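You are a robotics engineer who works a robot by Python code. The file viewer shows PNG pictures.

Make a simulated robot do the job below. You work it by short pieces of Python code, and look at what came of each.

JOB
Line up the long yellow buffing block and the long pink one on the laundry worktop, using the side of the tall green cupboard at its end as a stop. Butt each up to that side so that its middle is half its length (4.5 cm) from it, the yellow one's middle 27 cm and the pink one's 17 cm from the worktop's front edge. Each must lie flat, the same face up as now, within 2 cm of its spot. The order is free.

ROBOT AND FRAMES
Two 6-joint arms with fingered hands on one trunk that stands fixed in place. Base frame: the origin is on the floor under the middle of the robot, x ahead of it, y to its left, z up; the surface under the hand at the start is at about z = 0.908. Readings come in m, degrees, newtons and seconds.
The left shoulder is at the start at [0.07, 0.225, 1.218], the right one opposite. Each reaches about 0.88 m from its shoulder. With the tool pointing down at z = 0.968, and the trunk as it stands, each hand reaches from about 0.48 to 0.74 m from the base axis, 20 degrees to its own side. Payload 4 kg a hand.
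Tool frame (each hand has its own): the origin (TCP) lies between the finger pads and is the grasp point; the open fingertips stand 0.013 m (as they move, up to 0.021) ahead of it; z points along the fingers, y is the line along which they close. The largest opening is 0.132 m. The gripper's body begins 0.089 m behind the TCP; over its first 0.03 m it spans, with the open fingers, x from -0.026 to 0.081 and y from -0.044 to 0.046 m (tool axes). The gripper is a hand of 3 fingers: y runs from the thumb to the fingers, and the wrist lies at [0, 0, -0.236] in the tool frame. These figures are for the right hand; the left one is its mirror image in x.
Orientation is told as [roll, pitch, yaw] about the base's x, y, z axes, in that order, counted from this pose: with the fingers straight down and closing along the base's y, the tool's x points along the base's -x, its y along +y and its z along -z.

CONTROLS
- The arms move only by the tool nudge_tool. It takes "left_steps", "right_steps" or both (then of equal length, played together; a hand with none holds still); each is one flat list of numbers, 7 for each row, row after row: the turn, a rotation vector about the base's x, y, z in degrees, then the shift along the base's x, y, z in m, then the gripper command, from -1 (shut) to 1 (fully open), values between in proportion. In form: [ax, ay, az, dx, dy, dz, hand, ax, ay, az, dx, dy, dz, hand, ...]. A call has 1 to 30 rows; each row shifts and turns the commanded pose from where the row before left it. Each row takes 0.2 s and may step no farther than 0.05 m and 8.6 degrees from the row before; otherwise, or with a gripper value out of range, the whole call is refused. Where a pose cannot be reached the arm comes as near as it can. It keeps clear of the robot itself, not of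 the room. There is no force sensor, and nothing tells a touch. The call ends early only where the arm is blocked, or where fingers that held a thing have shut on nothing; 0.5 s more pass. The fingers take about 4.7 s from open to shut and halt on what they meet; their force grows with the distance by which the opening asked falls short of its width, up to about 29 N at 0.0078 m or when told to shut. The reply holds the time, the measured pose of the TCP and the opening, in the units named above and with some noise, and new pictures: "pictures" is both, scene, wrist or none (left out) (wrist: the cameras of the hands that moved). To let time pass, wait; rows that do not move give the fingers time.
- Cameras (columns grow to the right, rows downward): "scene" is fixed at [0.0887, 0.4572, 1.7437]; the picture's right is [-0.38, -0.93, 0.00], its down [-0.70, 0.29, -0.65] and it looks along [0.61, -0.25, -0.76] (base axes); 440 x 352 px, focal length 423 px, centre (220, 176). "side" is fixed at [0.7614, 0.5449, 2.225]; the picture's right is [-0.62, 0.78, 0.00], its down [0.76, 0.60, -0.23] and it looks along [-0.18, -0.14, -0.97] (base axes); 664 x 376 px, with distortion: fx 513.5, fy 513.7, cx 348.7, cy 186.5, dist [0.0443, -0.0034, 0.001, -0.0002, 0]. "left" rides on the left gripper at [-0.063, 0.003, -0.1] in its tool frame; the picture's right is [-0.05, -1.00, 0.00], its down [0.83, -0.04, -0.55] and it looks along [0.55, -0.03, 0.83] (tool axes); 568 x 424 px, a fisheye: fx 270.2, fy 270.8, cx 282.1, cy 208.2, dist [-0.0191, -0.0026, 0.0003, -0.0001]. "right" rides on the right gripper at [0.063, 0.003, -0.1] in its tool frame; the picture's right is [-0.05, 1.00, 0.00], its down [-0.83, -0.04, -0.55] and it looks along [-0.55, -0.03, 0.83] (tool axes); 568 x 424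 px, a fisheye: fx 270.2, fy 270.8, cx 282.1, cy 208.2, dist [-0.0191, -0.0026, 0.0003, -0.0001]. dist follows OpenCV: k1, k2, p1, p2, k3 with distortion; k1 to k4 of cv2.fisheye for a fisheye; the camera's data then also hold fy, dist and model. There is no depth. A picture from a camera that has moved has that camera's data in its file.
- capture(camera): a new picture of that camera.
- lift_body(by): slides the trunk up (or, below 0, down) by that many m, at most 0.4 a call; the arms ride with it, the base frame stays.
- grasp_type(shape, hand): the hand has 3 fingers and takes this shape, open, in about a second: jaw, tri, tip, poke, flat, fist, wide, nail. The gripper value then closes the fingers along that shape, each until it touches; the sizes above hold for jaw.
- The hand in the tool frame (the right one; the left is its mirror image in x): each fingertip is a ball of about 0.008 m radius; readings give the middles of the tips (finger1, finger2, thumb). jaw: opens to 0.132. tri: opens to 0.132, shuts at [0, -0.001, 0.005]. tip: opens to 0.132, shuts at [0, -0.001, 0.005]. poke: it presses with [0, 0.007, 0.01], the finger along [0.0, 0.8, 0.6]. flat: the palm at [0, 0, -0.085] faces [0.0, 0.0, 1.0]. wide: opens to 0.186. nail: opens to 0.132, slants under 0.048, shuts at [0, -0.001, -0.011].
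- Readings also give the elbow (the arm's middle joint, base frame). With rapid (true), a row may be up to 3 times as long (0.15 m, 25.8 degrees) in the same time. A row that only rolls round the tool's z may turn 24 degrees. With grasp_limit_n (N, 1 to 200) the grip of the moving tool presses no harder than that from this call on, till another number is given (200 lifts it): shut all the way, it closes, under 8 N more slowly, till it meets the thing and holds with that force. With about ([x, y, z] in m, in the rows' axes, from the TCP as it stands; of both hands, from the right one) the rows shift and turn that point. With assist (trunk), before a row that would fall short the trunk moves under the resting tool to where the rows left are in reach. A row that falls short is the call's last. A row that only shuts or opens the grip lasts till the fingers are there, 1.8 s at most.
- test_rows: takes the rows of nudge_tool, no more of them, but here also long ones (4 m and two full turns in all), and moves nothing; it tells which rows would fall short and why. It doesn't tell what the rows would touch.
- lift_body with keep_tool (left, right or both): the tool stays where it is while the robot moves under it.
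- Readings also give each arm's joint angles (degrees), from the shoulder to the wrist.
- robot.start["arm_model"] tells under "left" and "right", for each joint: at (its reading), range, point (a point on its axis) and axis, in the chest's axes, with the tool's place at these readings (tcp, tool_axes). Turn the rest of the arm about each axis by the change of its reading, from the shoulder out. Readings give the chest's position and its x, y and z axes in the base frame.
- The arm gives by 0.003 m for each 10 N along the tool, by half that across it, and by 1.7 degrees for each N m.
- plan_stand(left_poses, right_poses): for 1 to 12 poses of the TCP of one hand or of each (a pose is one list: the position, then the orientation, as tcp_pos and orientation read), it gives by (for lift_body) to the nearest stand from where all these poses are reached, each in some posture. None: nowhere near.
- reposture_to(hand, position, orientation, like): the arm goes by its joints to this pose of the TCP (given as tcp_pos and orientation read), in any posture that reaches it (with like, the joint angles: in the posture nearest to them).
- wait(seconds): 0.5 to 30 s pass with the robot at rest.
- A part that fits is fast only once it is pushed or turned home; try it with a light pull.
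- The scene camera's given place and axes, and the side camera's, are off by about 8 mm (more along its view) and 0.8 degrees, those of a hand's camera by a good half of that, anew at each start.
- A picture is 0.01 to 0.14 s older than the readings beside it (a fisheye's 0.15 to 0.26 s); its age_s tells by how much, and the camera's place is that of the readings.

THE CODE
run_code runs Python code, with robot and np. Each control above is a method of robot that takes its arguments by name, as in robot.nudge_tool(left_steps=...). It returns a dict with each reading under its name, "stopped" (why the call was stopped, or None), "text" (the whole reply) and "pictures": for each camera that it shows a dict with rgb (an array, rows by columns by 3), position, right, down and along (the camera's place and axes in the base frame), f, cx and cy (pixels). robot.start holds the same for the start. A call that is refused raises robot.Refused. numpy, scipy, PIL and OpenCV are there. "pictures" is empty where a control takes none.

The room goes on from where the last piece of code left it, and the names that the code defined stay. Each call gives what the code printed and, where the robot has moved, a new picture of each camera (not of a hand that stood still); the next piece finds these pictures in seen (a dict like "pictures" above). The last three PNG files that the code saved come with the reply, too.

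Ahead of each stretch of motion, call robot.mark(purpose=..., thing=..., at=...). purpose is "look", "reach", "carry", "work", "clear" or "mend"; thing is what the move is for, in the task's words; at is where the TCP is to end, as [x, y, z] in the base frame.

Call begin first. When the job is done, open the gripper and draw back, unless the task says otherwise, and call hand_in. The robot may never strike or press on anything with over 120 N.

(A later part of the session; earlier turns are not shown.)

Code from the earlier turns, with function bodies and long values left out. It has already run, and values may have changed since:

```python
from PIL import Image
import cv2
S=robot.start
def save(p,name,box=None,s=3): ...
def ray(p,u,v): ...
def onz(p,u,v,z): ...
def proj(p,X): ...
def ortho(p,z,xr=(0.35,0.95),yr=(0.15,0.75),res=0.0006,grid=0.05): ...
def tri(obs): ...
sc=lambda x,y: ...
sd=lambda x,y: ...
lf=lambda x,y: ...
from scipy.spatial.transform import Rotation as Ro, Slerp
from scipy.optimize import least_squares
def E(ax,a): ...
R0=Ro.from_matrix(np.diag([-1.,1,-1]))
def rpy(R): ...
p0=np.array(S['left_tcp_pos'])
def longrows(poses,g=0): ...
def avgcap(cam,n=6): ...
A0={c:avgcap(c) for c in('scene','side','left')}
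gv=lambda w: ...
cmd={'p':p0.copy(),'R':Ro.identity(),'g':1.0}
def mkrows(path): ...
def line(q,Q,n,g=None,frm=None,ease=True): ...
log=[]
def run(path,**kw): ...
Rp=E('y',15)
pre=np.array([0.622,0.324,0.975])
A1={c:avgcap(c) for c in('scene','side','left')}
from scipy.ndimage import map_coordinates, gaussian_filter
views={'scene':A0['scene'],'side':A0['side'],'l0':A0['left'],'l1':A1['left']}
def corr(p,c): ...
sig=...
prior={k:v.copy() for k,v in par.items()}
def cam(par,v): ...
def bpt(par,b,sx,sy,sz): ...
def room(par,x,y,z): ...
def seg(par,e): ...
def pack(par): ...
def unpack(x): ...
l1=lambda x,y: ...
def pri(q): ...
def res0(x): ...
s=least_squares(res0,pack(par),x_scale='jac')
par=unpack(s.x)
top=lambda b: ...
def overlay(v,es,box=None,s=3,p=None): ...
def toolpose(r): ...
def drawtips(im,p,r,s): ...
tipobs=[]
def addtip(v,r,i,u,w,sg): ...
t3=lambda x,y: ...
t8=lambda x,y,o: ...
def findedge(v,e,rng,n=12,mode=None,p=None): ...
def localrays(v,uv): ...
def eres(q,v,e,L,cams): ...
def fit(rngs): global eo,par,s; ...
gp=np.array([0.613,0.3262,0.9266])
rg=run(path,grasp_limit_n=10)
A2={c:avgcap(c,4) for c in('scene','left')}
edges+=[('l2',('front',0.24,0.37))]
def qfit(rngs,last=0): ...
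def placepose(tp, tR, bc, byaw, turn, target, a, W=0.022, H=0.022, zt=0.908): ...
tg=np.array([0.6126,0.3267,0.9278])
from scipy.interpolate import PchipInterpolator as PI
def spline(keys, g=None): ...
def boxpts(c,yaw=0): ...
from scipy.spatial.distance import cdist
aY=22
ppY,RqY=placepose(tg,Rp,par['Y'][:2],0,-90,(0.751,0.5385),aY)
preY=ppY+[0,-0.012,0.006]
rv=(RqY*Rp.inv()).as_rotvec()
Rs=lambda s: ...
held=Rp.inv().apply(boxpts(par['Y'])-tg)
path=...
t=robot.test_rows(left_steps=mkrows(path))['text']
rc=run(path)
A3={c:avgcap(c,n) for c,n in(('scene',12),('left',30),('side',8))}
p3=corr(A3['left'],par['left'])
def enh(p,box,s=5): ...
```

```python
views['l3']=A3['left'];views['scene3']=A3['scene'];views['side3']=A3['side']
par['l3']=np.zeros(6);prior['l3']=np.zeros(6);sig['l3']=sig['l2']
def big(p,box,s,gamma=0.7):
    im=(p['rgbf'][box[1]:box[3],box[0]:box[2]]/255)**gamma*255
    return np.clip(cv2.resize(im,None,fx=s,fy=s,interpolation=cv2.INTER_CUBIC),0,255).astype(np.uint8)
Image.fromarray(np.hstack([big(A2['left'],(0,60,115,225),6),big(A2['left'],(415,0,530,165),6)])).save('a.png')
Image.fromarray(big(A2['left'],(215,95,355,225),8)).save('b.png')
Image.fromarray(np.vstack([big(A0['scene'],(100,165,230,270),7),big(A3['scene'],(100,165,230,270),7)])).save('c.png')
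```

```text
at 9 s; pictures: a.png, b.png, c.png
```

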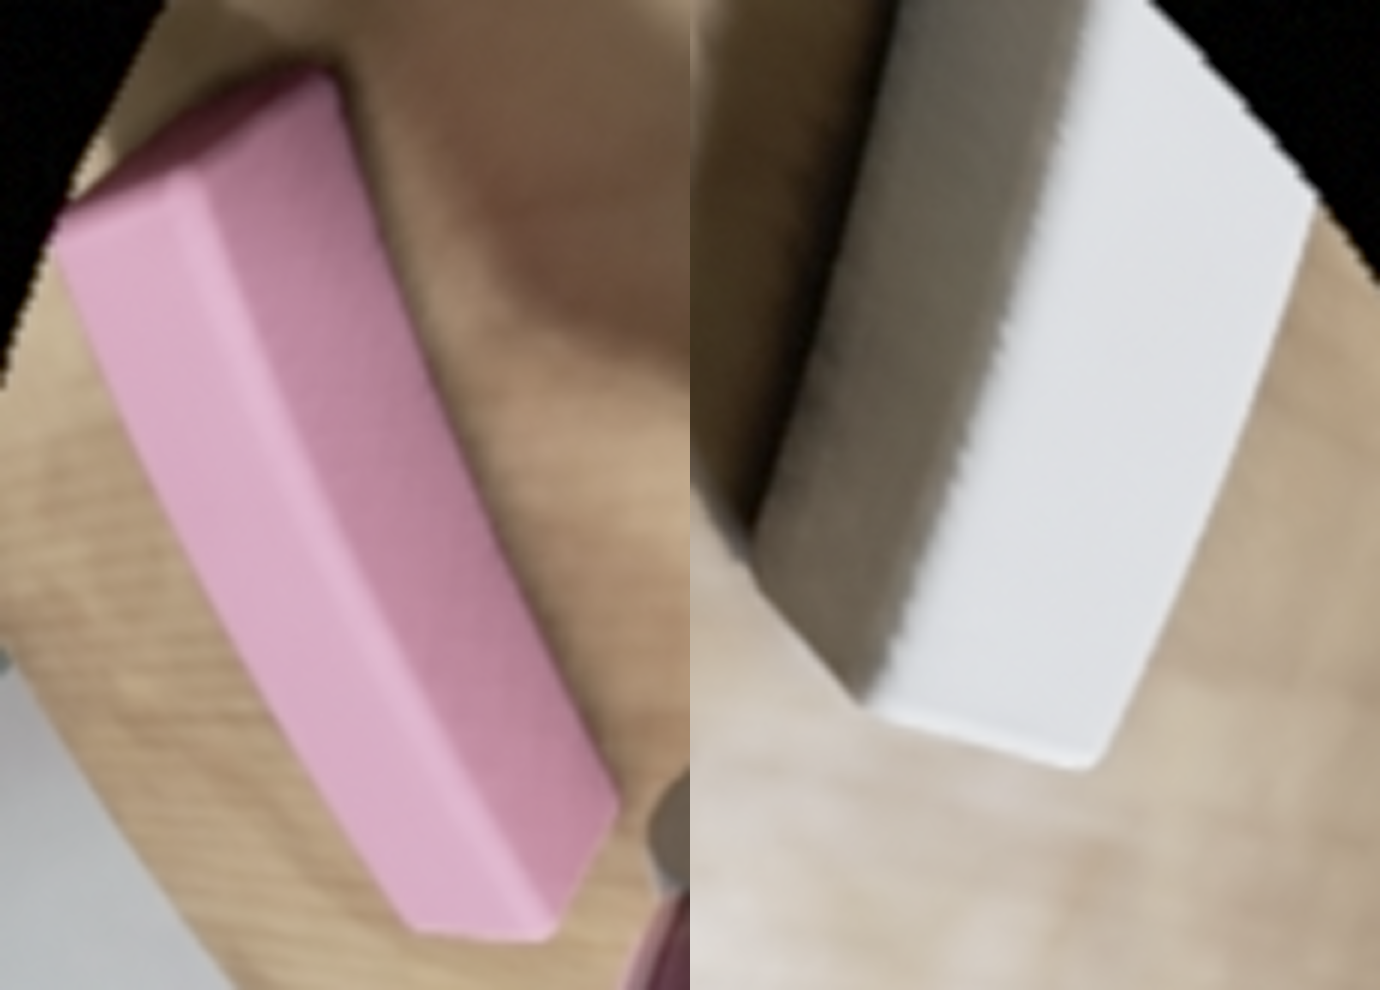

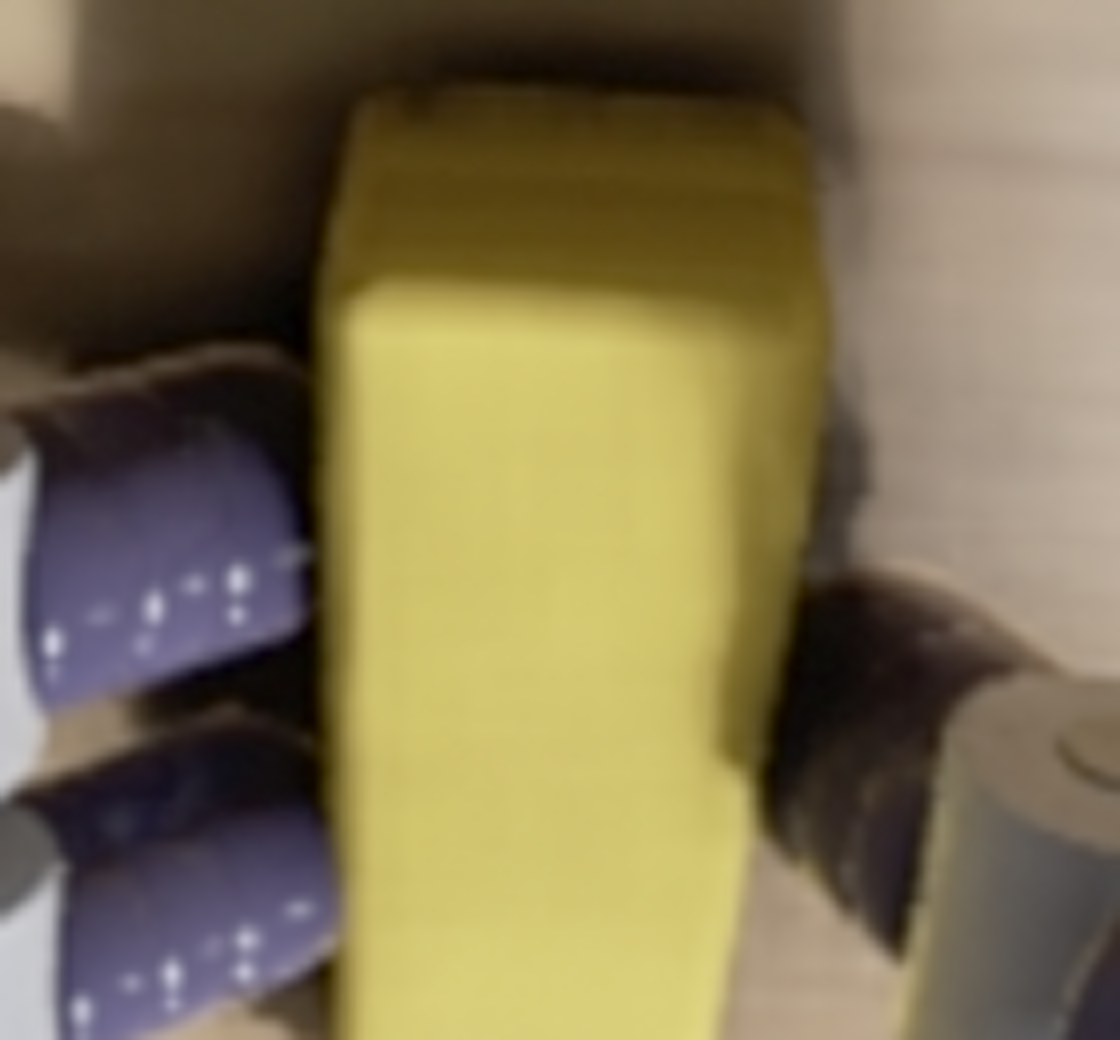

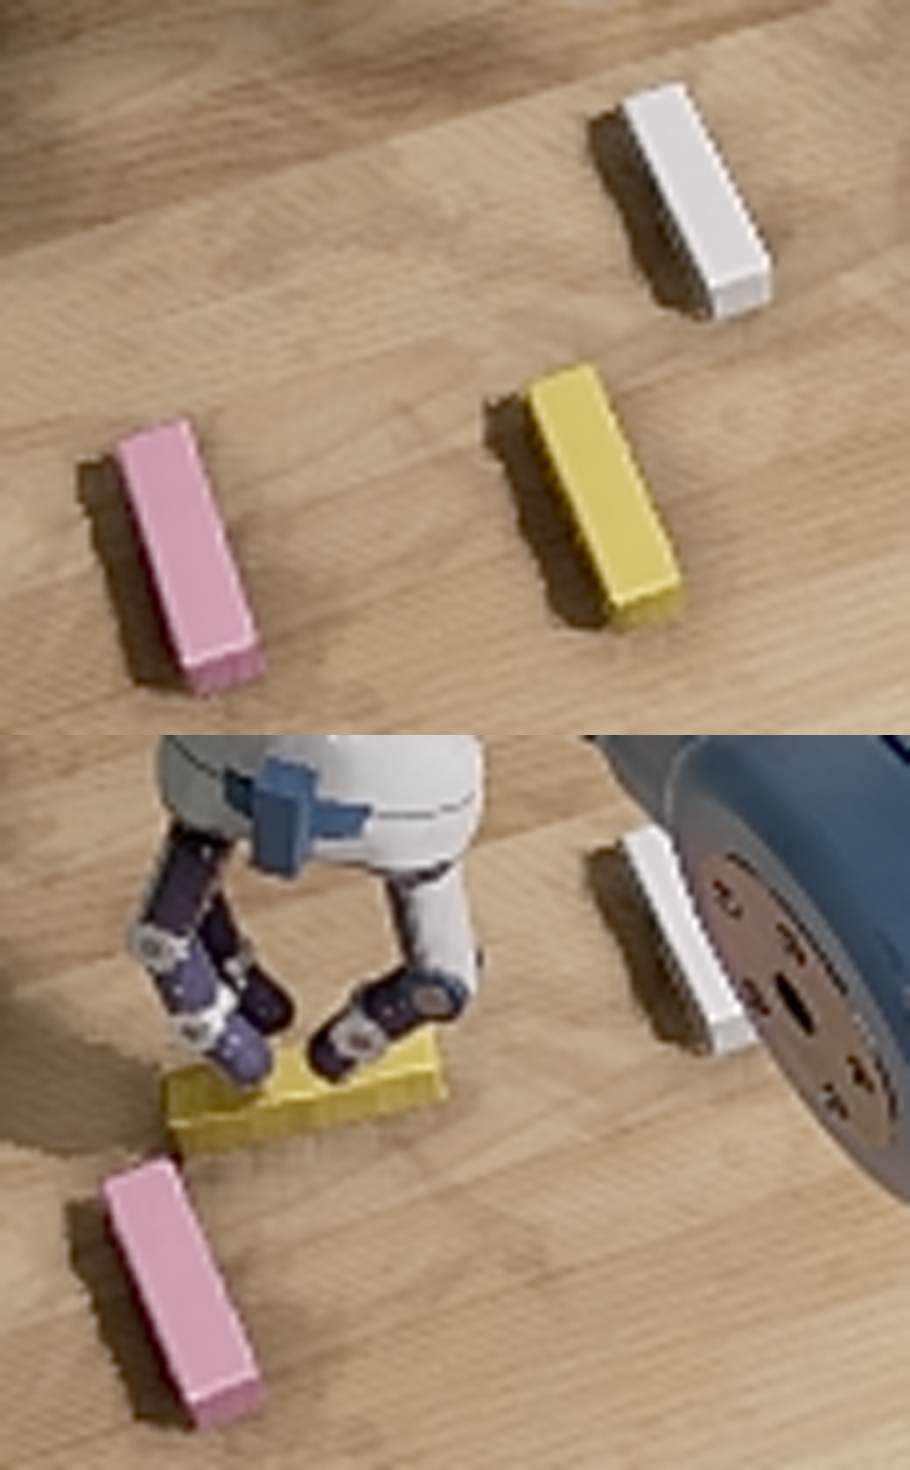

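```python
par['Y3']=np.array([0.6935,0.4005,82.5]);par['P3']=np.array([0.629,0.458,3.]);par['Y2']=par['Y'].copy()
par['dim']=np.array([0.023,0.022]);par['dim3']=np.array([0.023,0.022]);par['r']=np.array([0.002])
for k in('Y3','P3','Y2'): prior[k]=par[k].copy();sig[k]=[.02,.02,10]
prior['dim3']=par['dim3'].copy();sig['dim3']=[1,1];prior['r']=np.array([0.0018]);sig['r']=[0.0004]
def bpt(par,b,sx,sy,sz,r=0):
    c=par[b];a=np.radians(c[2]);W,H=par['dim3' if (b[0]=='Y' and b not in('Y','Y2')) else 'dim']
    x=sx*(.045-r);y=sy*(W/2-r)
    return np.array([c[0]+x*np.cos(a)-y*np.sin(a),c[1]+x*np.sin(a)+y*np.cos(a),par['tab'][0]+r+sz*(H-2*r)])
seg0=seg
def seg(par,e,cp=None):
    if e[0]!='s': return seg0(par,e)
    r=par['r'][0];a,b=bpt(par,e[1],*e[2],r),bpt(par,e[1],*e[3],r)
    if cp is None: cp=cam(par,e[4])['position']
    n=np.cross(a-cp,b-cp);n/=np.linalg.norm(n)
    if n@((a+b)/2-bpt(par,e[1],0,0,.5))<0: n=-n
    return a+n*r,b+n*r
def eres(q,v,e,L,cams):
    p=cams[v];a,b=seg(q,e,p['position']);n=np.cross(a-p['position'],b-p['position']);n/=np.linalg.norm(n)
    B=np.stack([p['right'],p['down'],p['along']],1)
    return (L@B.T@n)*p['f']
def Sg(v,b,a,c): return (v,('s',b,a,c,v))
sil=[Sg('l1','Y',(-.8,1,1),(.7,1,1)),Sg('l1','Y',(-.8,-1,1),(.7,-1,1)),Sg('l1','Y',(-1,-.7,1),(-1,.7,1)),Sg('l1','Y',(1,-.6,0),(1,.6,0)),
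Sg('l1','P',(-.8,1,1),(.8,1,1)),Sg('l1','P',(-.8,-1,0),(.8,-1,0)),Sg('l1','P',(-1,-.7,1),(-1,.7,1)),Sg('l1','P',(-1,-1,.15),(-1,-1,.85)),
Sg('l0','P',(-.6,1,1),(.8,1,1)),Sg('l0','P',(-.5,-1,0),(.8,-1,0)),Sg('l0','Y',(-.8,1,1),(.8,1,1)),Sg('l0','Y',(-.8,-1,0),(.8,-1,0)),Sg('l0','Y',(-1,-.7,1),(-1,.7,1)),
Sg('l0','W',(-.8,1,1),(.8,1,1)),Sg('l0','W',(-.8,-1,0),(.8,-1,0)),Sg('l0','W',(-1,-.7,1),(-1,.7,1)),Sg('l0','W',(1,-.7,1),(1,.7,1)),
Sg('l1','W',(-.8,-1,1),(-.1,-1,1)),Sg('l1','W',(-1,-.7,1),(-1,.7,1)),Sg('l2','W',(-.8,-1,1),(-.2,-1,1)),Sg('l2','W',(-1,-.7,1),(-1,.7,1)),Sg('l2','W',(-1,1,.2),(-1,1,.8)),Sg('l2','W',(-.8,1,0),(0,1,0)),
Sg('l2','P',(-.8,1,1),(.6,1,1)),Sg('l2','P',(-.8,-1,0),(.8,-1,0)),Sg('l2','P',(-1,-.7,1),(-1,.7,1)),Sg('l2','P',(-1,-1,.15),(-1,-1,.85)),
Sg('l2','Y2',(-.8,1,1),(.8,1,1)),Sg('l2','Y2',(-.8,-1,1),(.3,-1,1)),Sg('l2','Y2',(-1,-.7,1),(-1,.7,1)),Sg('l2','Y2',(1,-.6,0),(1,.6,0)),
Sg('l3','Y3',(-.8,1,1),(.8,1,1)),Sg('l3','Y3',(-.8,-1,0),(.8,-1,0)),Sg('l3','Y3',(-1,-.7,1),(-1,.7,1)),Sg('l3','Y3',(1,-.7,1),(1,.7,1)),
Sg('l3','W',(-1,-.7,1),(-1,.7,1)),Sg('l3','W',(-1,1,.2),(-1,1,.8)),Sg('l3','W',(-.8,1,0),(-.2,1,0)),
Sg('l3','P3',(-1,-.7,1),(-1,.7,1)),Sg('l3','P3',(-.95,1,1),(-.6,1,1)),Sg('l3','P3',(-1,-1,.15),(-1,-1,.85))]
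for v,bs in(('scene',('Y','P')),('scene3',('P3',))):
    for b in bs: sil+=[Sg(v,b,*e[2:]) for e in top(b)[:3]]
for v,bs in(('side',('Y','P')),('side3',('P3',))):
    for b in bs: sil+=[(v,e) for e in top(b)]
edges+=[('l3',('end',0.66,0.74)),('l3',('front',0.42,0.54)),('l3',('front',0.24,0.28))]
pts=[]
import time;t0=time.time()
fit([2,2,1.5]);print(time.time()-t0)
Image.fromarray(overlay('l3',[e for w,e in edges+sil if w=='l3'])[:1000]).save('l3.png')
```

```text
scene [ 0.0005  0.0062  0.0117 -0.3135  0.2862  0.3782] +- [0.0034 0.0041 0.0032 0.251  0.2159 0.1776]
side [ 0.0042  0.0015 -0.0044  0.0272 -0.0401  0.3427] +- [0.0038 0.0033 0.0039 0.1479 0.1691 0.1785]
left [ 0.0014  0.0055 -0.0007 -0.0226 -0.0647 -0.1309] +- [0.0005 0.0004 0.0006 0.0997 0.1426 0.1169]
l0 [ 0.0004  0.0002  0.0001  0.1116 -0.0512  0.0086] +- [0.0004 0.0004 0.0004 0.0802 0.0759 0.0718]
l1 [-0.0009 -0.      0.001  -0.0106 -0.056   0.0144] +- [0.0004 0.0004 0.0004 0.0788 0.0779 0.0676]
Y [ 0.599   0.3261 -0.155 ] +- [0.0005 0.0003 0.3512]
P [ 0.6287  0.4548 -0.4066] +- [0.0006 0.0005 0.3623]
W [ 0.7008  0.2552 -0.4818] +- [0.0004 0.0004 0.3891]
dim [0.0235 0.0215] +- [0.0001 0.0003]
tab [ 0.9079  0.4822  0.5644 -0.2724] +- [0.0006 0.0009 0.0008 0.162 ]
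cup [0.619  0.5825 0.6016 0.0002] +- [0.0008 0.0012 0.0009 0.0012]
l2 [-0.0007  0.0002 -0.0005  0.0261 -0.1297 -0.0461] +- [0.0004 0.0004 0.0004 0.0767 0.0861 0.0695]
l3 [ 0.0012 -0.0001 -0.0006 -0.129   0.2315  0.0124] +- [0.0005 0.0004 0.0004 0.0812 0.0851 0.0807]
Y3 [ 0.6925  0.3979 82.4164] +- [0.0005 0.0004 0.3671]
P3 [0.6299 0.457  3.4552] +- [0.0007 0.0006 0.683 ]
Y2 [ 0.598   0.3263 -0.1784] +- [0.0005 0.0004 0.3765]
dim3 [0.0235 0.0229] +- [0.0003 0.0007]
r [0.0021] +- [0.0003]
scene ('end', 0.5, 1.0) -0.19 0.48
scene ('seam', 0.93, 1.3) -0.00 0.09
side ('front', 0.37, 0.55) -0.46 0.08
side ('front', -0.2, 0.05) -0.03 0.50
side ('end', 0.5, 0.8) -0.09 0.12
side ('door', 0.8, 1.7) 0.01 0.10
l0 ('front', 0.08, 0.41) -0.42 0.21
l0 ('end', 0.54, 0.78) 0.45 0.26
l0 ('seam', 0.9, 1.02) 0.01 0.04
l0 ('door', 0.9, 0.98) -0.25 0.62
l1 ('front', 0.24, 0.37) -0.02 0.46
l1 ('end', 0.51, 0.66) 0.15 0.21
l1 ('seam', 0.905, 0.935) -0.01 0.05
l1 ('door', 0.905, 0.94) 0.13 0.13
l2 ('front', 0.24, 0.37) 0.31 0.22
l3 ('end', 0.66, 0.74) -0.26 0.49
l3 ('front', 0.42, 0.54) 0.40 0.65
l3 ('front', 0.24, 0.28) 0.09 0.10
l1 ('s', 'Y', (-0.8, 1, 1), (0.7, 1, 1), 'l1') -0.02 0.60
l1 ('s', 'Y', (-0.8, -1, 1), (0.7, -1, 1), 'l1') 0.29 0.26
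l1 ('s', 'Y', (-1, -0.7, 1), (-1, 0.7, 1), 'l1') -0.05 0.27
l1 ('s', 'Y', (1, -0.6, 0), (1, 0.6, 0), 'l1') -0.10 0.15
l1 ('s', 'P', (-0.8, 1, 1), (0.8, 1, 1), 'l1') 0.24 0.19
l1 ('s', 'P', (-0.8, -1, 0), (0.8, -1, 0), 'l1') -0.45 0.11
l1 ('s', 'P', (-1, -0.7, 1), (-1, 0.7, 1), 'l1') -0.11 0.09
l1 ('s', 'P', (-1, -1, 0.15), (-1, -1, 0.85), 'l1') 0.06 0.08
l0 ('s', 'P', (-0.6, 1, 1), (0.8, 1, 1), 'l0') 0.18 0.14
l0 ('s', 'P', (-0.5, -1, 0), (0.8, -1, 0), 'l0') -0.36 0.17
l0 ('s', 'Y', (-0.8, 1, 1), (0.8, 1, 1), 'l0') -0.10 0.15
l0 ('s', 'Y', (-0.8, -1, 0), (0.8, -1, 0), 'l0') -0.06 0.15
l0 ('s', 'Y', (-1, -0.7, 1), (-1, 0.7, 1), 'l0') 0.18 0.07
l0 ('s', 'W', (-0.8, 1, 1), (0.8, 1, 1), 'l0') -0.06 0.16
l0 ('s', 'W', (-0.8, -1, 0), (0.8, -1, 0), 'l0') 0.04 0.12
l0 ('s', 'W', (-1, -0.7, 1), (-1, 0.7, 1), 'l0') 0.26 0.09
l0 ('s', 'W', (1, -0.7, 1), (1, 0.7, 1), 'l0') -0.18 0.05
l1 ('s', 'W', (-0.8, -1, 1), (-0.1, -1, 1), 'l1') 0.11 0.04
l1 ('s', 'W', (-1, -0.7, 1), (-1, 0.7, 1), 'l1') 0.19 0.09
l2 ('s', 'W', (-0.8, -1, 1), (-0.2, -1, 1), 'l2') -0.10 0.04
l2 ('s', 'W', (-1, -0.7, 1), (-1, 0.7, 1), 'l2') -0.17 0.07
l2 ('s', 'W', (-1, 1, 0.2), (-1, 1, 0.8), 'l2') -0.13 0.08
l2 ('s', 'W', (-0.8, 1, 0), (0, 1, 0), 'l2') -0.04 0.07
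l2 ('s', 'P', (-0.8, 1, 1), (0.6, 1, 1), 'l2') 0.52 0.12
l2 ('s', 'P', (-0.8, -1, 0), (0.8, -1, 0), 'l2') -0.33 0.09
l2 ('s', 'P', (-1, -0.7, 1), (-1, 0.7, 1), 'l2') 0.10 0.18
l2 ('s', 'P', (-1, -1, 0.15), (-1, -1, 0.85), 'l2') -0.19 0.12
l2 ('s', 'Y2', (-0.8, 1, 1), (0.8, 1, 1), 'l2') 0.05 0.90
l2 ('s', 'Y2', (-0.8, -1, 1), (0.3, -1, 1), 'l2') -0.07 0.27
l2 ('s', 'Y2', (-1, -0.7, 1), (-1, 0.7, 1), 'l2') -0.75 0.22
l2 ('s', 'Y2', (1, -0.6, 0), (1, 0.6, 0), 'l2') 0.25 0.20
l3 ('s', 'Y3', (-0.8, 1, 1), (0.8, 1, 1), 'l3') 0.03 0.40
l3 ('s', 'Y3', (-0.8, -1, 0), (0.8, -1, 0), 'l3') -0.00 0.08
l3 ('s', 'Y3', (-1, -0.7, 1), (-1, 0.7, 1), 'l3') 0.00 0.16
l3 ('s', 'Y3', (1, -0.7, 1), (1, 0.7, 1), 'l3') 0.03 0.63
l3 ('s', 'W', (-1, -0.7, 1), (-1, 0.7, 1), 'l3') -0.31 0.05
l3 ('s', 'W', (-1, 1, 0.2), (-1, 1, 0.8), 'l3') -0.10 0.04
l3 ('s', 'W', (-0.8, 1, 0), (-0.2, 1, 0), 'l3') -0.14 0.16
l3 ('s', 'P3', (-1, -0.7, 1), (-1, 0.7, 1), 'l3') 0.64 0.08
l3 ('s', 'P3', (-0.95, 1, 1), (-0.6, 1, 1), 'l3') -0.68 0.03
l3 ('s', 'P3', (-1, -1, 0.15), (-1, -1, 0.85), 'l3') -1.33 1.46
scene ('s', 'Y', (-0.8, 1, 1), (0.8, 1, 1), 'scene') 0.00 0.09
scene ('s', 'Y', (-0.8, -1, 1), (0.8, -1, 1), 'scene') -0.11 0.11
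scene ('s', 'Y', (1, -0.5, 1), (1, 0.5, 1), 'scene') -0.09 0.04
scene ('s', 'P', (-0.8, 1, 1), (0.8, 1, 1), 'scene') 0.11 0.05
scene ('s', 'P', (-0.8, -1, 1), (0.8, -1, 1), 'scene') 0.03 0.07
scene ('s', 'P', (1, -0.5, 1), (1, 0.5, 1), 'scene') -0.02 0.08
scene3 ('s', 'P3', (-0.8, 1, 1), (0.8, 1, 1), 'scene3') 0.05 0.08
scene3 ('s', 'P3', (-0.8, -1, 1), (0.8, -1, 1), 'scene3') 0.02 0.06
scene3 ('s', 'P3', (1, -0.5, 1), (1, 0.5, 1), 'scene3') -0.08 0.05
side ('b', 'Y', (-0.8, 1, 1), (0.8, 1, 1)) -0.17 0.09
side ('b', 'Y', (-0.8, -1, 1), (0.8, -1, 1)) -0.07 0.05
side ('b', 'Y', (1, -0.5, 1), (1, 0.5, 1)) 0.02 0.17
side ('b', 'Y', (-1, -0.5, 1), (-1, 0.5, 1)) 0.25 0.07
side ('b', 'P', (-0.8, 1, 1), (0.8, 1, 1)) 0.03 0.12
side ('b', 'P', (-0.8, -1, 1), (0.8, -1, 1)) 0.19 0.06
side ('b', 'P', (1, -0.5, 1), (1, 0.5, 1)) 0.01 0.11
side ('b', 'P', (-1, -0.5, 1), (-1, 0.5, 1)) 0.48 0.08
side3 ('b', 'P3', (-0.8, 1, 1), (0.8, 1, 1)) 0.00 0.15
side3 ('b', 'P3', (-0.8, -1, 1), (0.8, -1, 1)) 0.13 0.11
side3 ('b', 'P3', (1, -0.5, 1), (1, 0.5, 1)) -0.31 0.09
side3 ('b', 'P3', (-1, -0.5, 1), (-1, 0.5, 1)) 0.02 0.04
12.593412637710571
at 9 s; pictures: l3.png
```

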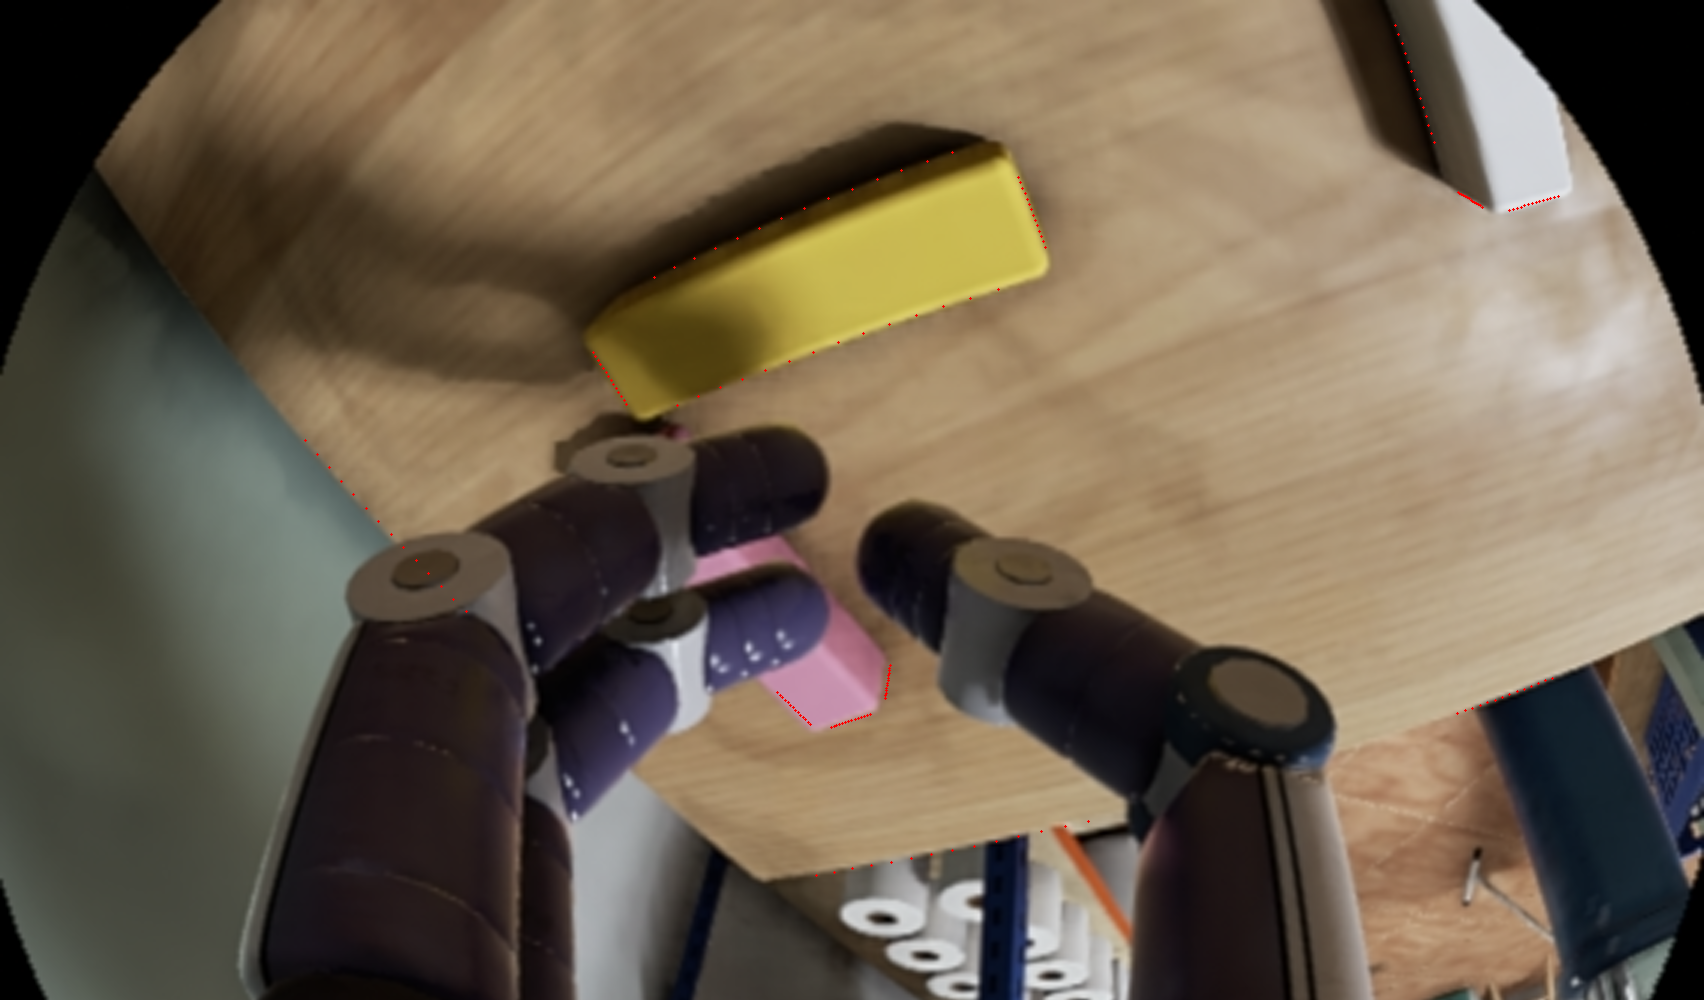

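```python
def facemap(v,b,res=0.00025,p=None):
    p=p or cam(par,v);sx=np.arange(-.040,.040,res)/.045;sy=np.arange(-.008,.008,res)/.01175
    o=bpt(par,b,0,0,1);ex=bpt(par,b,1,0,1)-o;ey=bpt(par,b,0,1,1)-o
    X=o+sx[None,:,None]*ex+sy[:,None,None]*ey;uv=proj(p,X.reshape(-1,3))
    return np.stack([map_coordinates(p['rgbf'][...,k],[uv[:,1],uv[:,0]],order=1).reshape(X.shape[:2]) for k in range(3)],-1)
F={};rows=[]
for v,b in(('l0','Y'),('l1','Y'),('l2','Y2'),('l3','Y3'),('l1','P'),('l2','P'),('l0','W')):
    f=facemap(v,b)@[.3,.6,.1];h=gaussian_filter(f,1.5)-gaussian_filter(f,8,mode='nearest');F[v+b]=h
    rows+=[np.clip(128+h*90,0,255),np.zeros((3,h.shape[1]))]
Image.fromarray(cv2.resize(np.vstack(rows).astype(np.uint8),None,fx=3,fy=3,interpolation=cv2.INTER_CUBIC)).save('tex.png')
c=lambda a,b:np.corrcoef(a[22:-10,20:230].ravel(),b[22:-10,20:230].ravel())[0,1]
print(c(F['l1Y'],F['l2Y2']),c(F['l0Y'],F['l1Y']),c(F['l1P'],F['l2P']))
ims=[ortho(cam(par,v),0.908,(0.47,0.80),(0.15,0.58),0.0007,0) for v in('l0','l1','l2','l3')]
Image.fromarray(np.vstack([np.hstack(ims[:2]),np.hstack(ims[2:])])).save('orth.png')
import shutil,os;print(os.cpu_count())
```

```text
0.32101516523592316 0.02852928510497875 0.46051640532095933
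2
at 9 s; pictures: tex.png, orth.png
```

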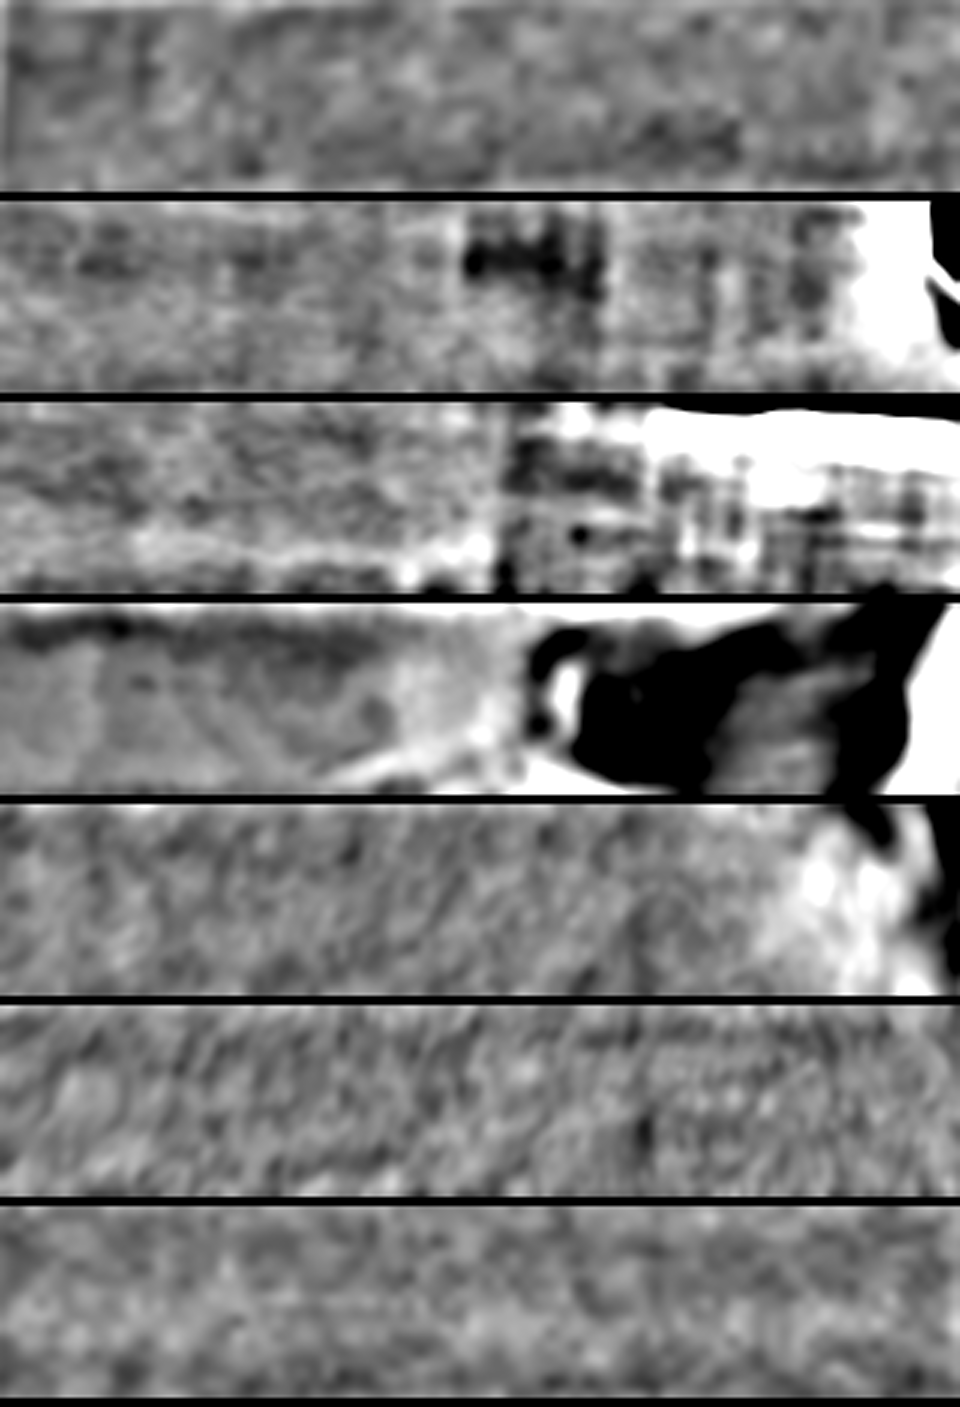

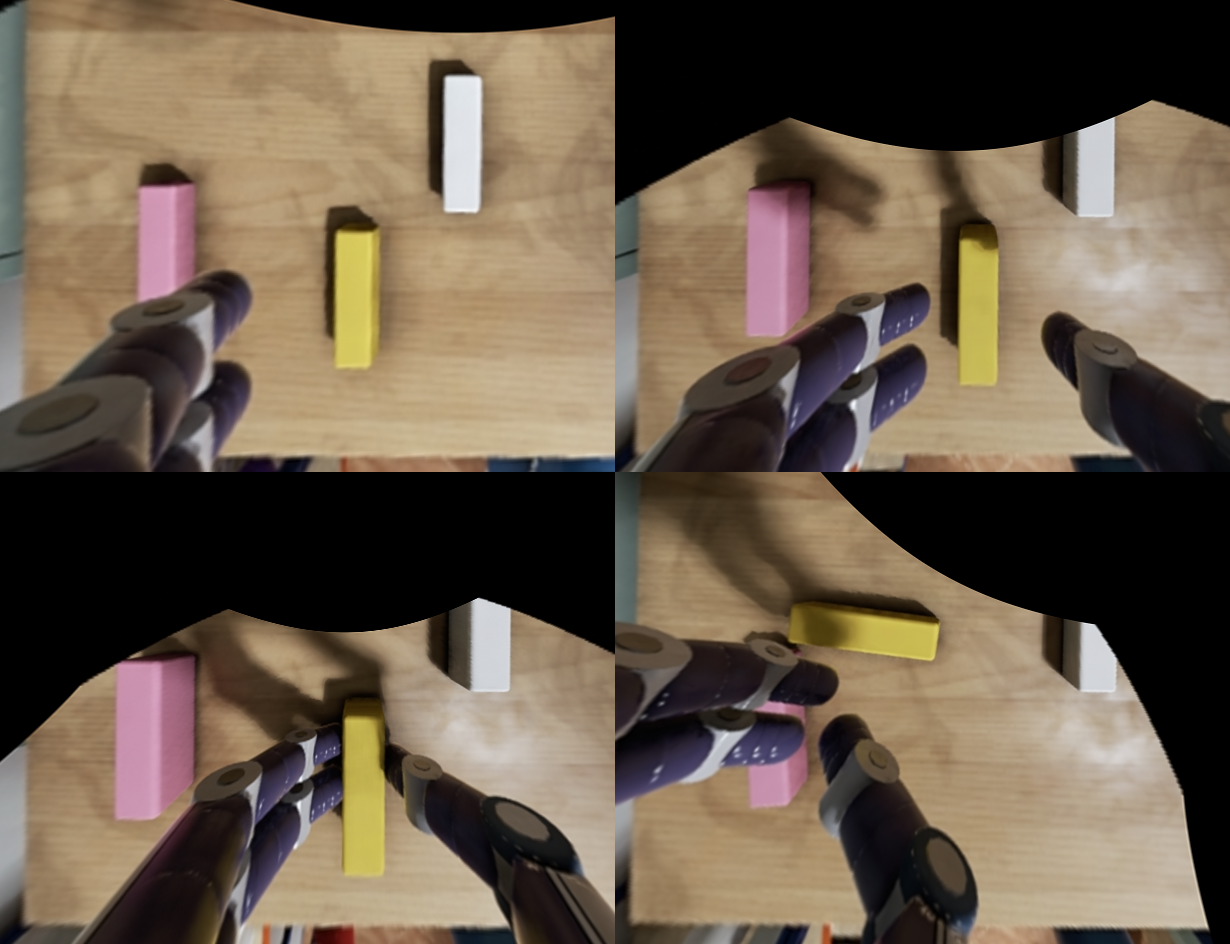

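```python
t0=time.time();acc=A3['left']['rgbf']*30;n=30
while time.time()-t0<40 and n<300:
    acc=acc+robot.capture(camera='left')['pictures']['left']['rgb'];n+=1
print(n,time.time()-t0)
views['l3']['rgbf']=acc/n
def hp(f,s1=1.5,s2=10):
    h=gaussian_filter(f,s1)-gaussian_filter(f,s2,mode='nearest');return h-np.median(h,1,keepdims=True)
cols=[]
for w in([.45,.55,0],[0,0,.5]):
    rows=[]
    for v,b in(('l0','Y'),('l1','Y'),('l2','Y2'),('l3','Y3'),('l1','P'),('l2','P')):
        h=hp(facemap(v,b)@w);F[v+b]=h;rows+=[np.clip(128+h*120,0,255),np.zeros((3,h.shape[1]))]
    cols.append(np.vstack(rows))
    c=lambda a,b,n:np.corrcoef(a[8:-8,5:n].ravel(),b[8:-8,5:n].ravel())[0,1]
    print(c(F['l1Y'],F['l2Y2'],145),c(F['l0Y'],F['l1Y'],145),c(F['l0Y'],F['l2Y2'],145),c(F['l1P'],F['l2P'],230))
Image.fromarray(cv2.resize(np.hstack(cols).astype(np.uint8),None,fx=2.5,fy=2.5,interpolation=cv2.INTER_CUBIC)).save('tex.png')
im=views['l3']['rgbf'][40:125,250:360];o=[]
for k in range(3):
    g=im[...,k];m=np.median(g[30:50,45:80]);o.append(np.clip(128+(g-m)*30,0,255))
Image.fromarray(cv2.resize(np.hstack(o).astype(np.uint8),None,fx=5,fy=5,interpolation=cv2.INTER_CUBIC)).save('tex2.png')
```

```text
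115 40.28483986854553
0.28910737585297697 0.24821632256401358 0.4372277066920696 0.4368637836950823
0.36775432519645596 0.3126633191387916 0.41016870410210926 0.4554498145963292
at 9 s; pictures: tex.png, tex2.png
```

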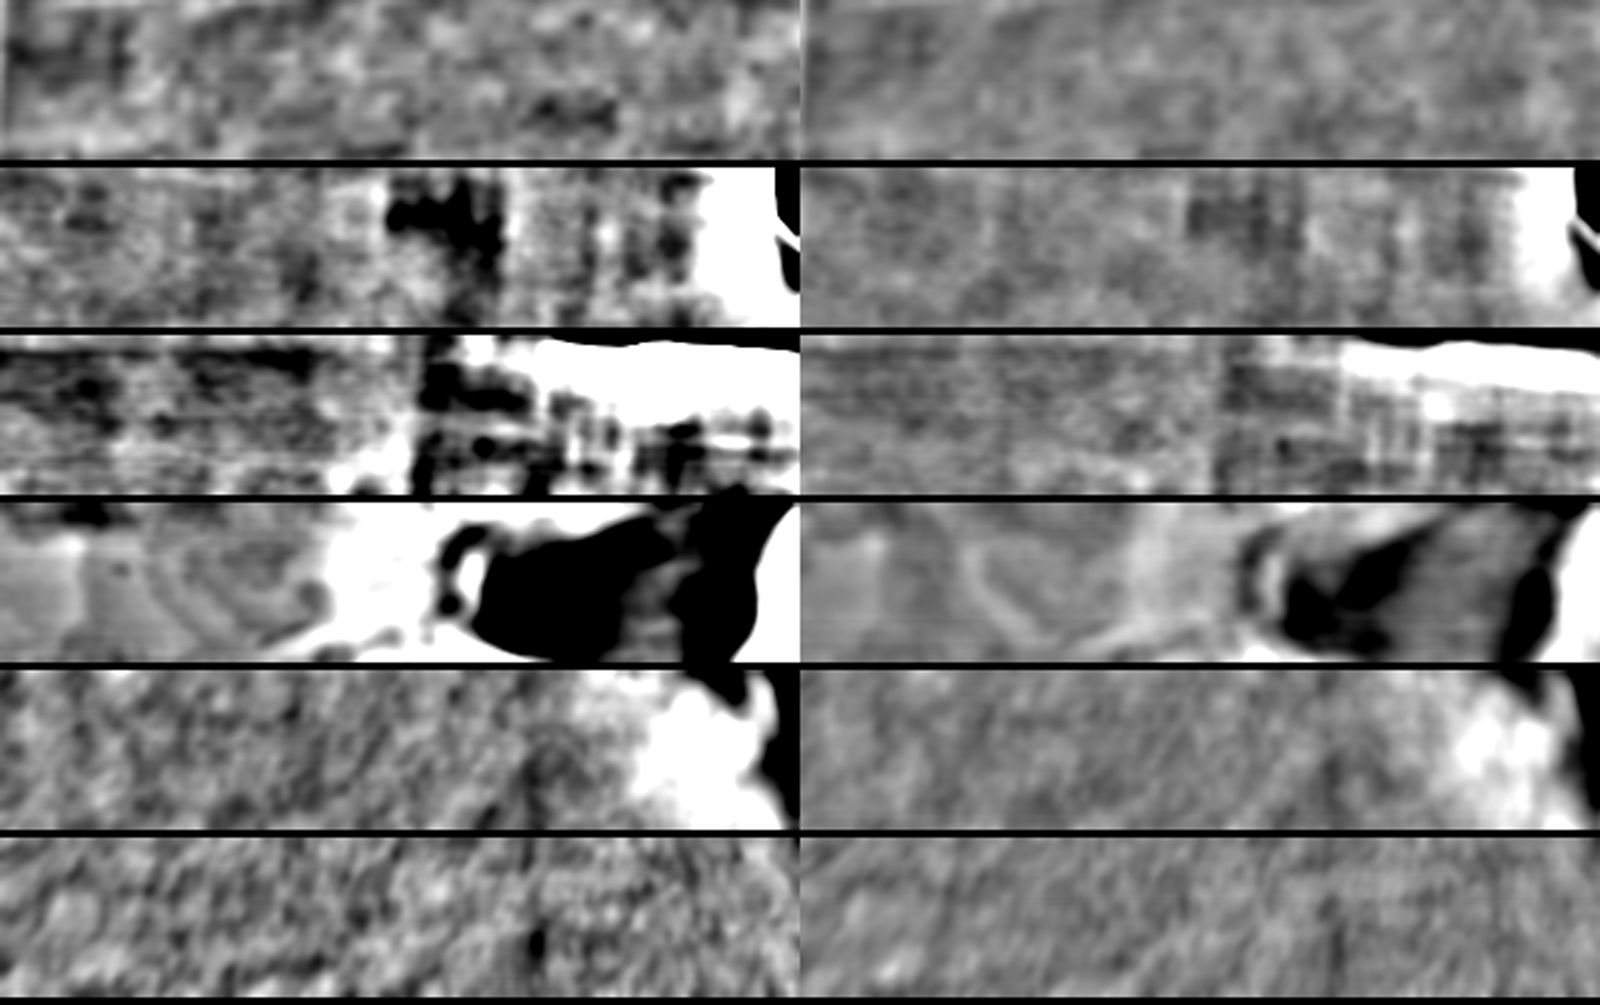

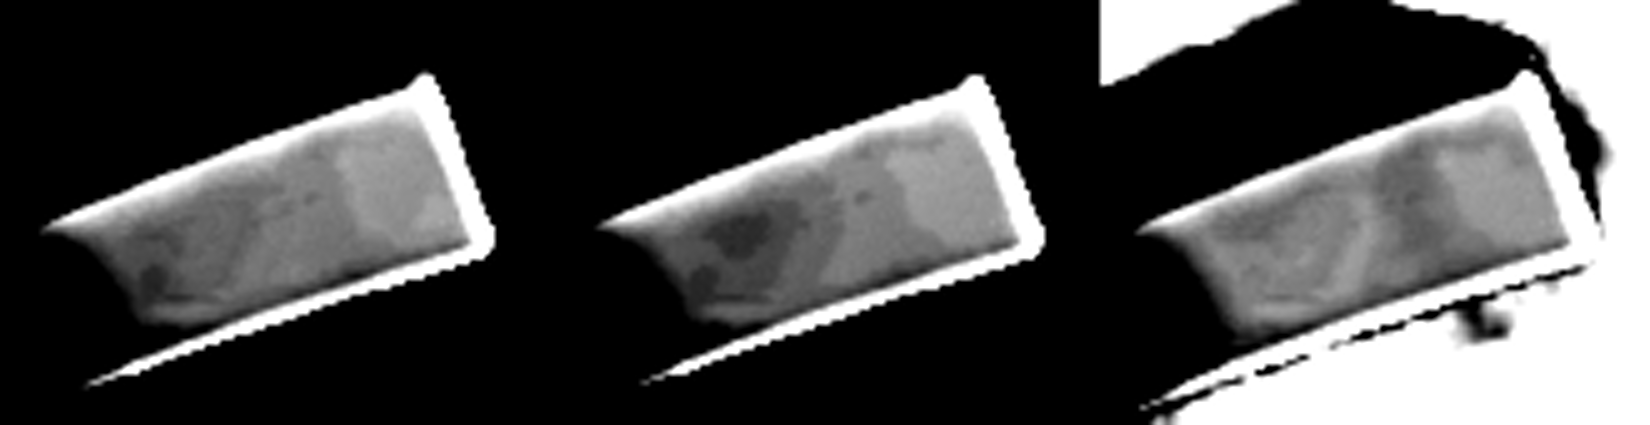

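```python
XR,YR,RES=(0.487,0.80),(0.10,0.56),0.0007
def woodmap(v):
    p=cam(par,v);xs=np.arange(XR[1],XR[0],-RES);ys=np.arange(YR[1],YR[0],-RES);X,Y=np.meshgrid(xs,ys,indexing='ij')
    uv=proj(p,np.stack([X.ravel(),Y.ravel(),np.full(X.size,par['tab'][0])],-1)).astype(np.float32)
    im=cv2.remap(p['rgbf'].astype(np.float32),uv[:,0].reshape(X.shape),uv[:,1].reshape(X.shape),cv2.INTER_CUBIC)
    R,G,B=[im[...,k]+1e-3 for k in range(3)]
    m=(G>112)&(G/R>0.74)&(G/R<0.93)&(B/G>0.64)&(B/G<0.93)
    m=cv2.erode(m.astype(np.uint8),np.ones((25,25)))>0
    g=np.log(np.clip(G,5,255));return gaussian_filter(g,1.5)-gaussian_filter(g,6),m,xs,ys
def woodmatch(pairs):
    W={v:woodmap(v) for v in set(sum(pairs,()))};out=[]
    for a,b in pairs:
        ha,ma,xs,ys=W[a];hb,mb,_,_=W[b];n=0;N=22
        for i in range(N+2,len(xs)-N-2,24):
            for j in range(N+2,len(ys)-N-2,24):
                I,J=np.mgrid[i-N:i+N,j-N:j+N];m=(ma&mb)[I,J]
                if m.mean()<0.8: continue
                I,J=I[m],J[m];A=ha[I,J];A=(A-A.mean())/A.std()
                def f(d):
                    B=map_coordinates(hb,[I+d[0],J+d[1]],order=1);return (B-B.mean())/B.std()-A
                s_=least_squares(f,[0.1,0.1],diff_step=None,x_scale=1.0);cc=1-np.mean(s_.fun**2)/2
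                if cc<0.75 or np.abs(s_.x).max()>4: continue
                Hh=s_.jac.T@s_.jac/np.mean(s_.fun**2)/150
                Cv=np.linalg.inv(Hh)+np.eye(2)*0.15**2;Lw=np.linalg.cholesky(np.linalg.inv(Cv)).T/RES
                ci,cj=I.mean(),J.mean();Xa=np.array([XR[1]-ci*RES,YR[1]-cj*RES,par['tab'][0]]);Xb=Xa-np.array([*s_.x,0])*RES
                out.append((a,b,localrays(a,proj(cam(par,a),Xa))[0],localrays(b,proj(cam(par,b),Xb))[0],Lw));n+=1
        print(a,b,n)
    G={}
    for a,b,la,lb,Lw in out: G.setdefault((a,b),[]).append((la,lb,Lw))
    return {k:[np.array(x) for x in zip(*v)] for k,v in G.items()}
wood=woodmatch([('l0','l1'),('l0','l2'),('l0','l3'),('l1','l2'),('l1','l3'),('l2','l3'),('l0','side'),('l0','scene')])
def hit(p,L,z):
    d=L@np.stack([p['right'],p['down'],p['along']],0);return (p['position']+d*((z-p['position'][2])/d[:,2])[:,None])[:,:2]
def fit(rngs):
    global par,eo,s
    for rng in rngs:
        eo=[(v,e,localrays(v,findedge(v,e,rng))) for v,e in edges+sil if not(v=='scene' and e[0] in('front','door'))]
        def res(x):
            q=unpack(x);cams={v:cam(q,v) for v in views};r=[pri(q)]
            for v,X,uv,sg in tipobs: r.append((proj(corr(views[v],q['left']) if v[0]=='l' else cams[v],X)[0]-uv)/sg)
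            for v,e,L in eo:
                d=eres(q,v,e,L,cams)*2;r.append(np.sign(d)*np.sqrt(2*(np.sqrt(1+d*d)-1))/2/0.3/np.sqrt(len(L)/2))
            for (a,b),(la,lb,Lw) in wood.items():
                d=np.einsum('nij,nj->ni',Lw,hit(cams[a],la,q['tab'][0])-hit(cams[b],lb,q['tab'][0])).ravel();r.append(np.sign(d)*np.sqrt(2*(np.sqrt(1+d*d)-1)))
            return np.concatenate(r)
        s=least_squares(res,pack(par),x_scale='jac');par=unpack(s.x)
    sdv=unpack(np.sqrt(np.diag(np.linalg.inv(s.jac.T@s.jac))))
    for k in par: print(k,par[k],'+-',sdv[k])
    cams={v:cam(par,v) for v in views}
    for v,e,L in eo:
        d=eres(par,v,e,L,cams);print(v,e,'%.2f %.2f'%(d.mean(),d.std()))
for k in('l0','l1','l2','l3'): sig[k]=[.0008]*3+[.15]*3
sig['r']=[0.001]
qfit([1.5,1.5])
for v,r,c_ in(('l0',S,p0),('l1',log[0],pre),('l2',rg,gp),('l3',rc,cmd['p'])):
    a=corr(views[v],par['left']);b=cam(par,v);Ba=np.stack([a['right'],a['down'],a['along']],1);Bb=np.stack([b['right'],b['down'],b['along']],1)
    print(v,'cmd',c_,'read',r['left_tcp_pos'],'fit',b['position']+Bb@np.linalg.solve(Ba,np.array(r['left_tcp_pos'])-a['position']))
```

```text
l0 l1 11
l0 l2 19
l0 l3 19
l1 l2 6
l1 l3 4
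l2 l3 1
l0 side 130
l0 scene 68
scene [-0.0036  0.0031  0.0132 -0.5187  0.52    0.2011] +- [0.0019 0.0012 0.0017 0.067  0.1209 0.1122]
side [ 0.0044  0.0014 -0.0036  0.0458 -0.0327  0.3958] +- [0.0026 0.0023 0.0022 0.1005 0.1139 0.1435]
left [ 0.0004  0.0055 -0.0004 -0.0429  0.2009 -0.1393] +- [0.0004 0.0003 0.0005 0.0798 0.1177 0.1155]
l0 [ 0.0004  0.0005 -0.0003  0.2049 -0.1444  0.0912] +- [0.0004 0.0005 0.0005 0.0791 0.0769 0.0774]
l1 [-0.0007 -0.0005  0.0004 -0.0133 -0.0966  0.1295] +- [0.0004 0.0004 0.0004 0.0794 0.0798 0.0723]
Y [ 0.5993  0.3262 -0.171 ] +- [0.0005 0.0004 0.2989]
P [ 0.6288  0.4546 -0.2646] +- [0.0006 0.0005 0.2931]
W [ 0.7011  0.2553 -0.3664] +- [0.0005 0.0004 0.3079]
dim [0.0237 0.0222] +- [0.0001 0.0002]
tab [ 0.9074  0.4818  0.5638 -0.28  ] +- [0.0006 0.0008 0.0007 0.1538]
cup [0.619  0.5825 0.6018 0.    ] +- [0.0007 0.0008 0.0008 0.0008]
l2 [ 0.     -0.0003 -0.0011  0.0249 -0.2646 -0.0773] +- [0.0004 0.0004 0.0004 0.0794 0.0814 0.072 ]
l3 [ 0.0016 -0.0001  0.0004 -0.1556  0.6227 -0.286 ] +- [0.0005 0.0005 0.0004 0.0899 0.0885 0.0771]
Y3 [ 0.6914  0.3982 82.9535] +- [0.0005 0.0005 0.3085]
P3 [0.6293 0.4567 3.308 ] +- [0.0006 0.0005 0.4846]
Y2 [ 0.5986  0.3263 -0.0383] +- [0.0005 0.0004 0.3328]
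dim3 [0.0238 0.0228] +- [0.0003 0.0005]
r [0.0029] +- [0.0003]
l0 cmd [0.6597 0.2249 1.1109] read [0.6597, 0.2249, 1.1109] fit [0.6599 0.2248 1.1112]
l1 cmd [0.622 0.324 0.975] read [0.6226, 0.3241, 0.9744] fit [0.6225 0.325  0.9738]
l2 cmd [0.613  0.3262 0.9266] read [0.6122, 0.3271, 0.9285] fit [0.6132 0.3277 0.929 ]
l3 cmd [0.6656 0.3984 0.9795] read [0.6656, 0.3984, 0.9795] fit [0.6637 0.3963 0.979 ]
at 9 s; pictures: none, as the robot has not moved
```

```python
AM=S['arm_model']['left']
def fk(q,r):
    p=np.array(AM['tcp']);R=Ro.identity()
    for i in range(6,-1,-1):
        ax=np.array(AM['axis'][i])
        if not ax.any(): continue
        Q=Ro.from_rotvec(ax/np.linalg.norm(ax)*np.radians(q[i]-AM['at'][i]));o=np.array(AM['point'][i]);p=o+Q.apply(p-o);R=Q*R
    return np.array([0.0234,0,1.2177])+np.array(S['chest axes']).T@p
B0=np.stack([A0['left'][k] for k in('right','down','along')],1)
Mc=R0.inv().as_matrix()@B0
def tcp_from_cam(p):
    B=np.stack([p[k] for k in('right','down','along')],1);R=Ro.from_matrix(B@np.linalg.inv(Mc))
    return p['position']-R.apply([-0.063,0.0035,-0.1]),R*R0.inv()
for A,r,c_ in((A0,S,p0),(A1,log[0],pre),(A2,rg,gp),(A3,rc,cmd['p'])):
    t,R=tcp_from_cam(A['left']);print('cmd',c_,'read',r['left_tcp_pos'],'cam',t,rpy(R).round(2),'fk',fk(r['left_joint angles'],r))
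```

```text
cmd [0.6597 0.2249 1.1109] read [0.6597, 0.2249, 1.1109] cam [0.6596 0.2252 1.1121] [0. 0. 0.] fk [0.6379 0.2251 1.125 ]
cmd [0.622 0.324 0.975] read [0.6226, 0.3241, 0.9744] cam [0.6229 0.3238 0.9758] [-0.19 14.85 -0.05] fk [0.6029 0.3244 0.9872]
cmd [0.613  0.3262 0.9266] read [0.6122, 0.3271, 0.9285] cam [0.6117 0.3269 0.9273] [-0.09 14.76 -0.17] fk [0.5939 0.3272 0.94  ]
cmd [0.6656 0.3984 0.9795] read [0.6656, 0.3984, 0.9795] cam [0.6658 0.3986 0.9786] [  8.15  10.67 -34.05] fk [0.6466 0.3992 0.9918]
at 9 s; pictures: none, as the robot has not moved
```

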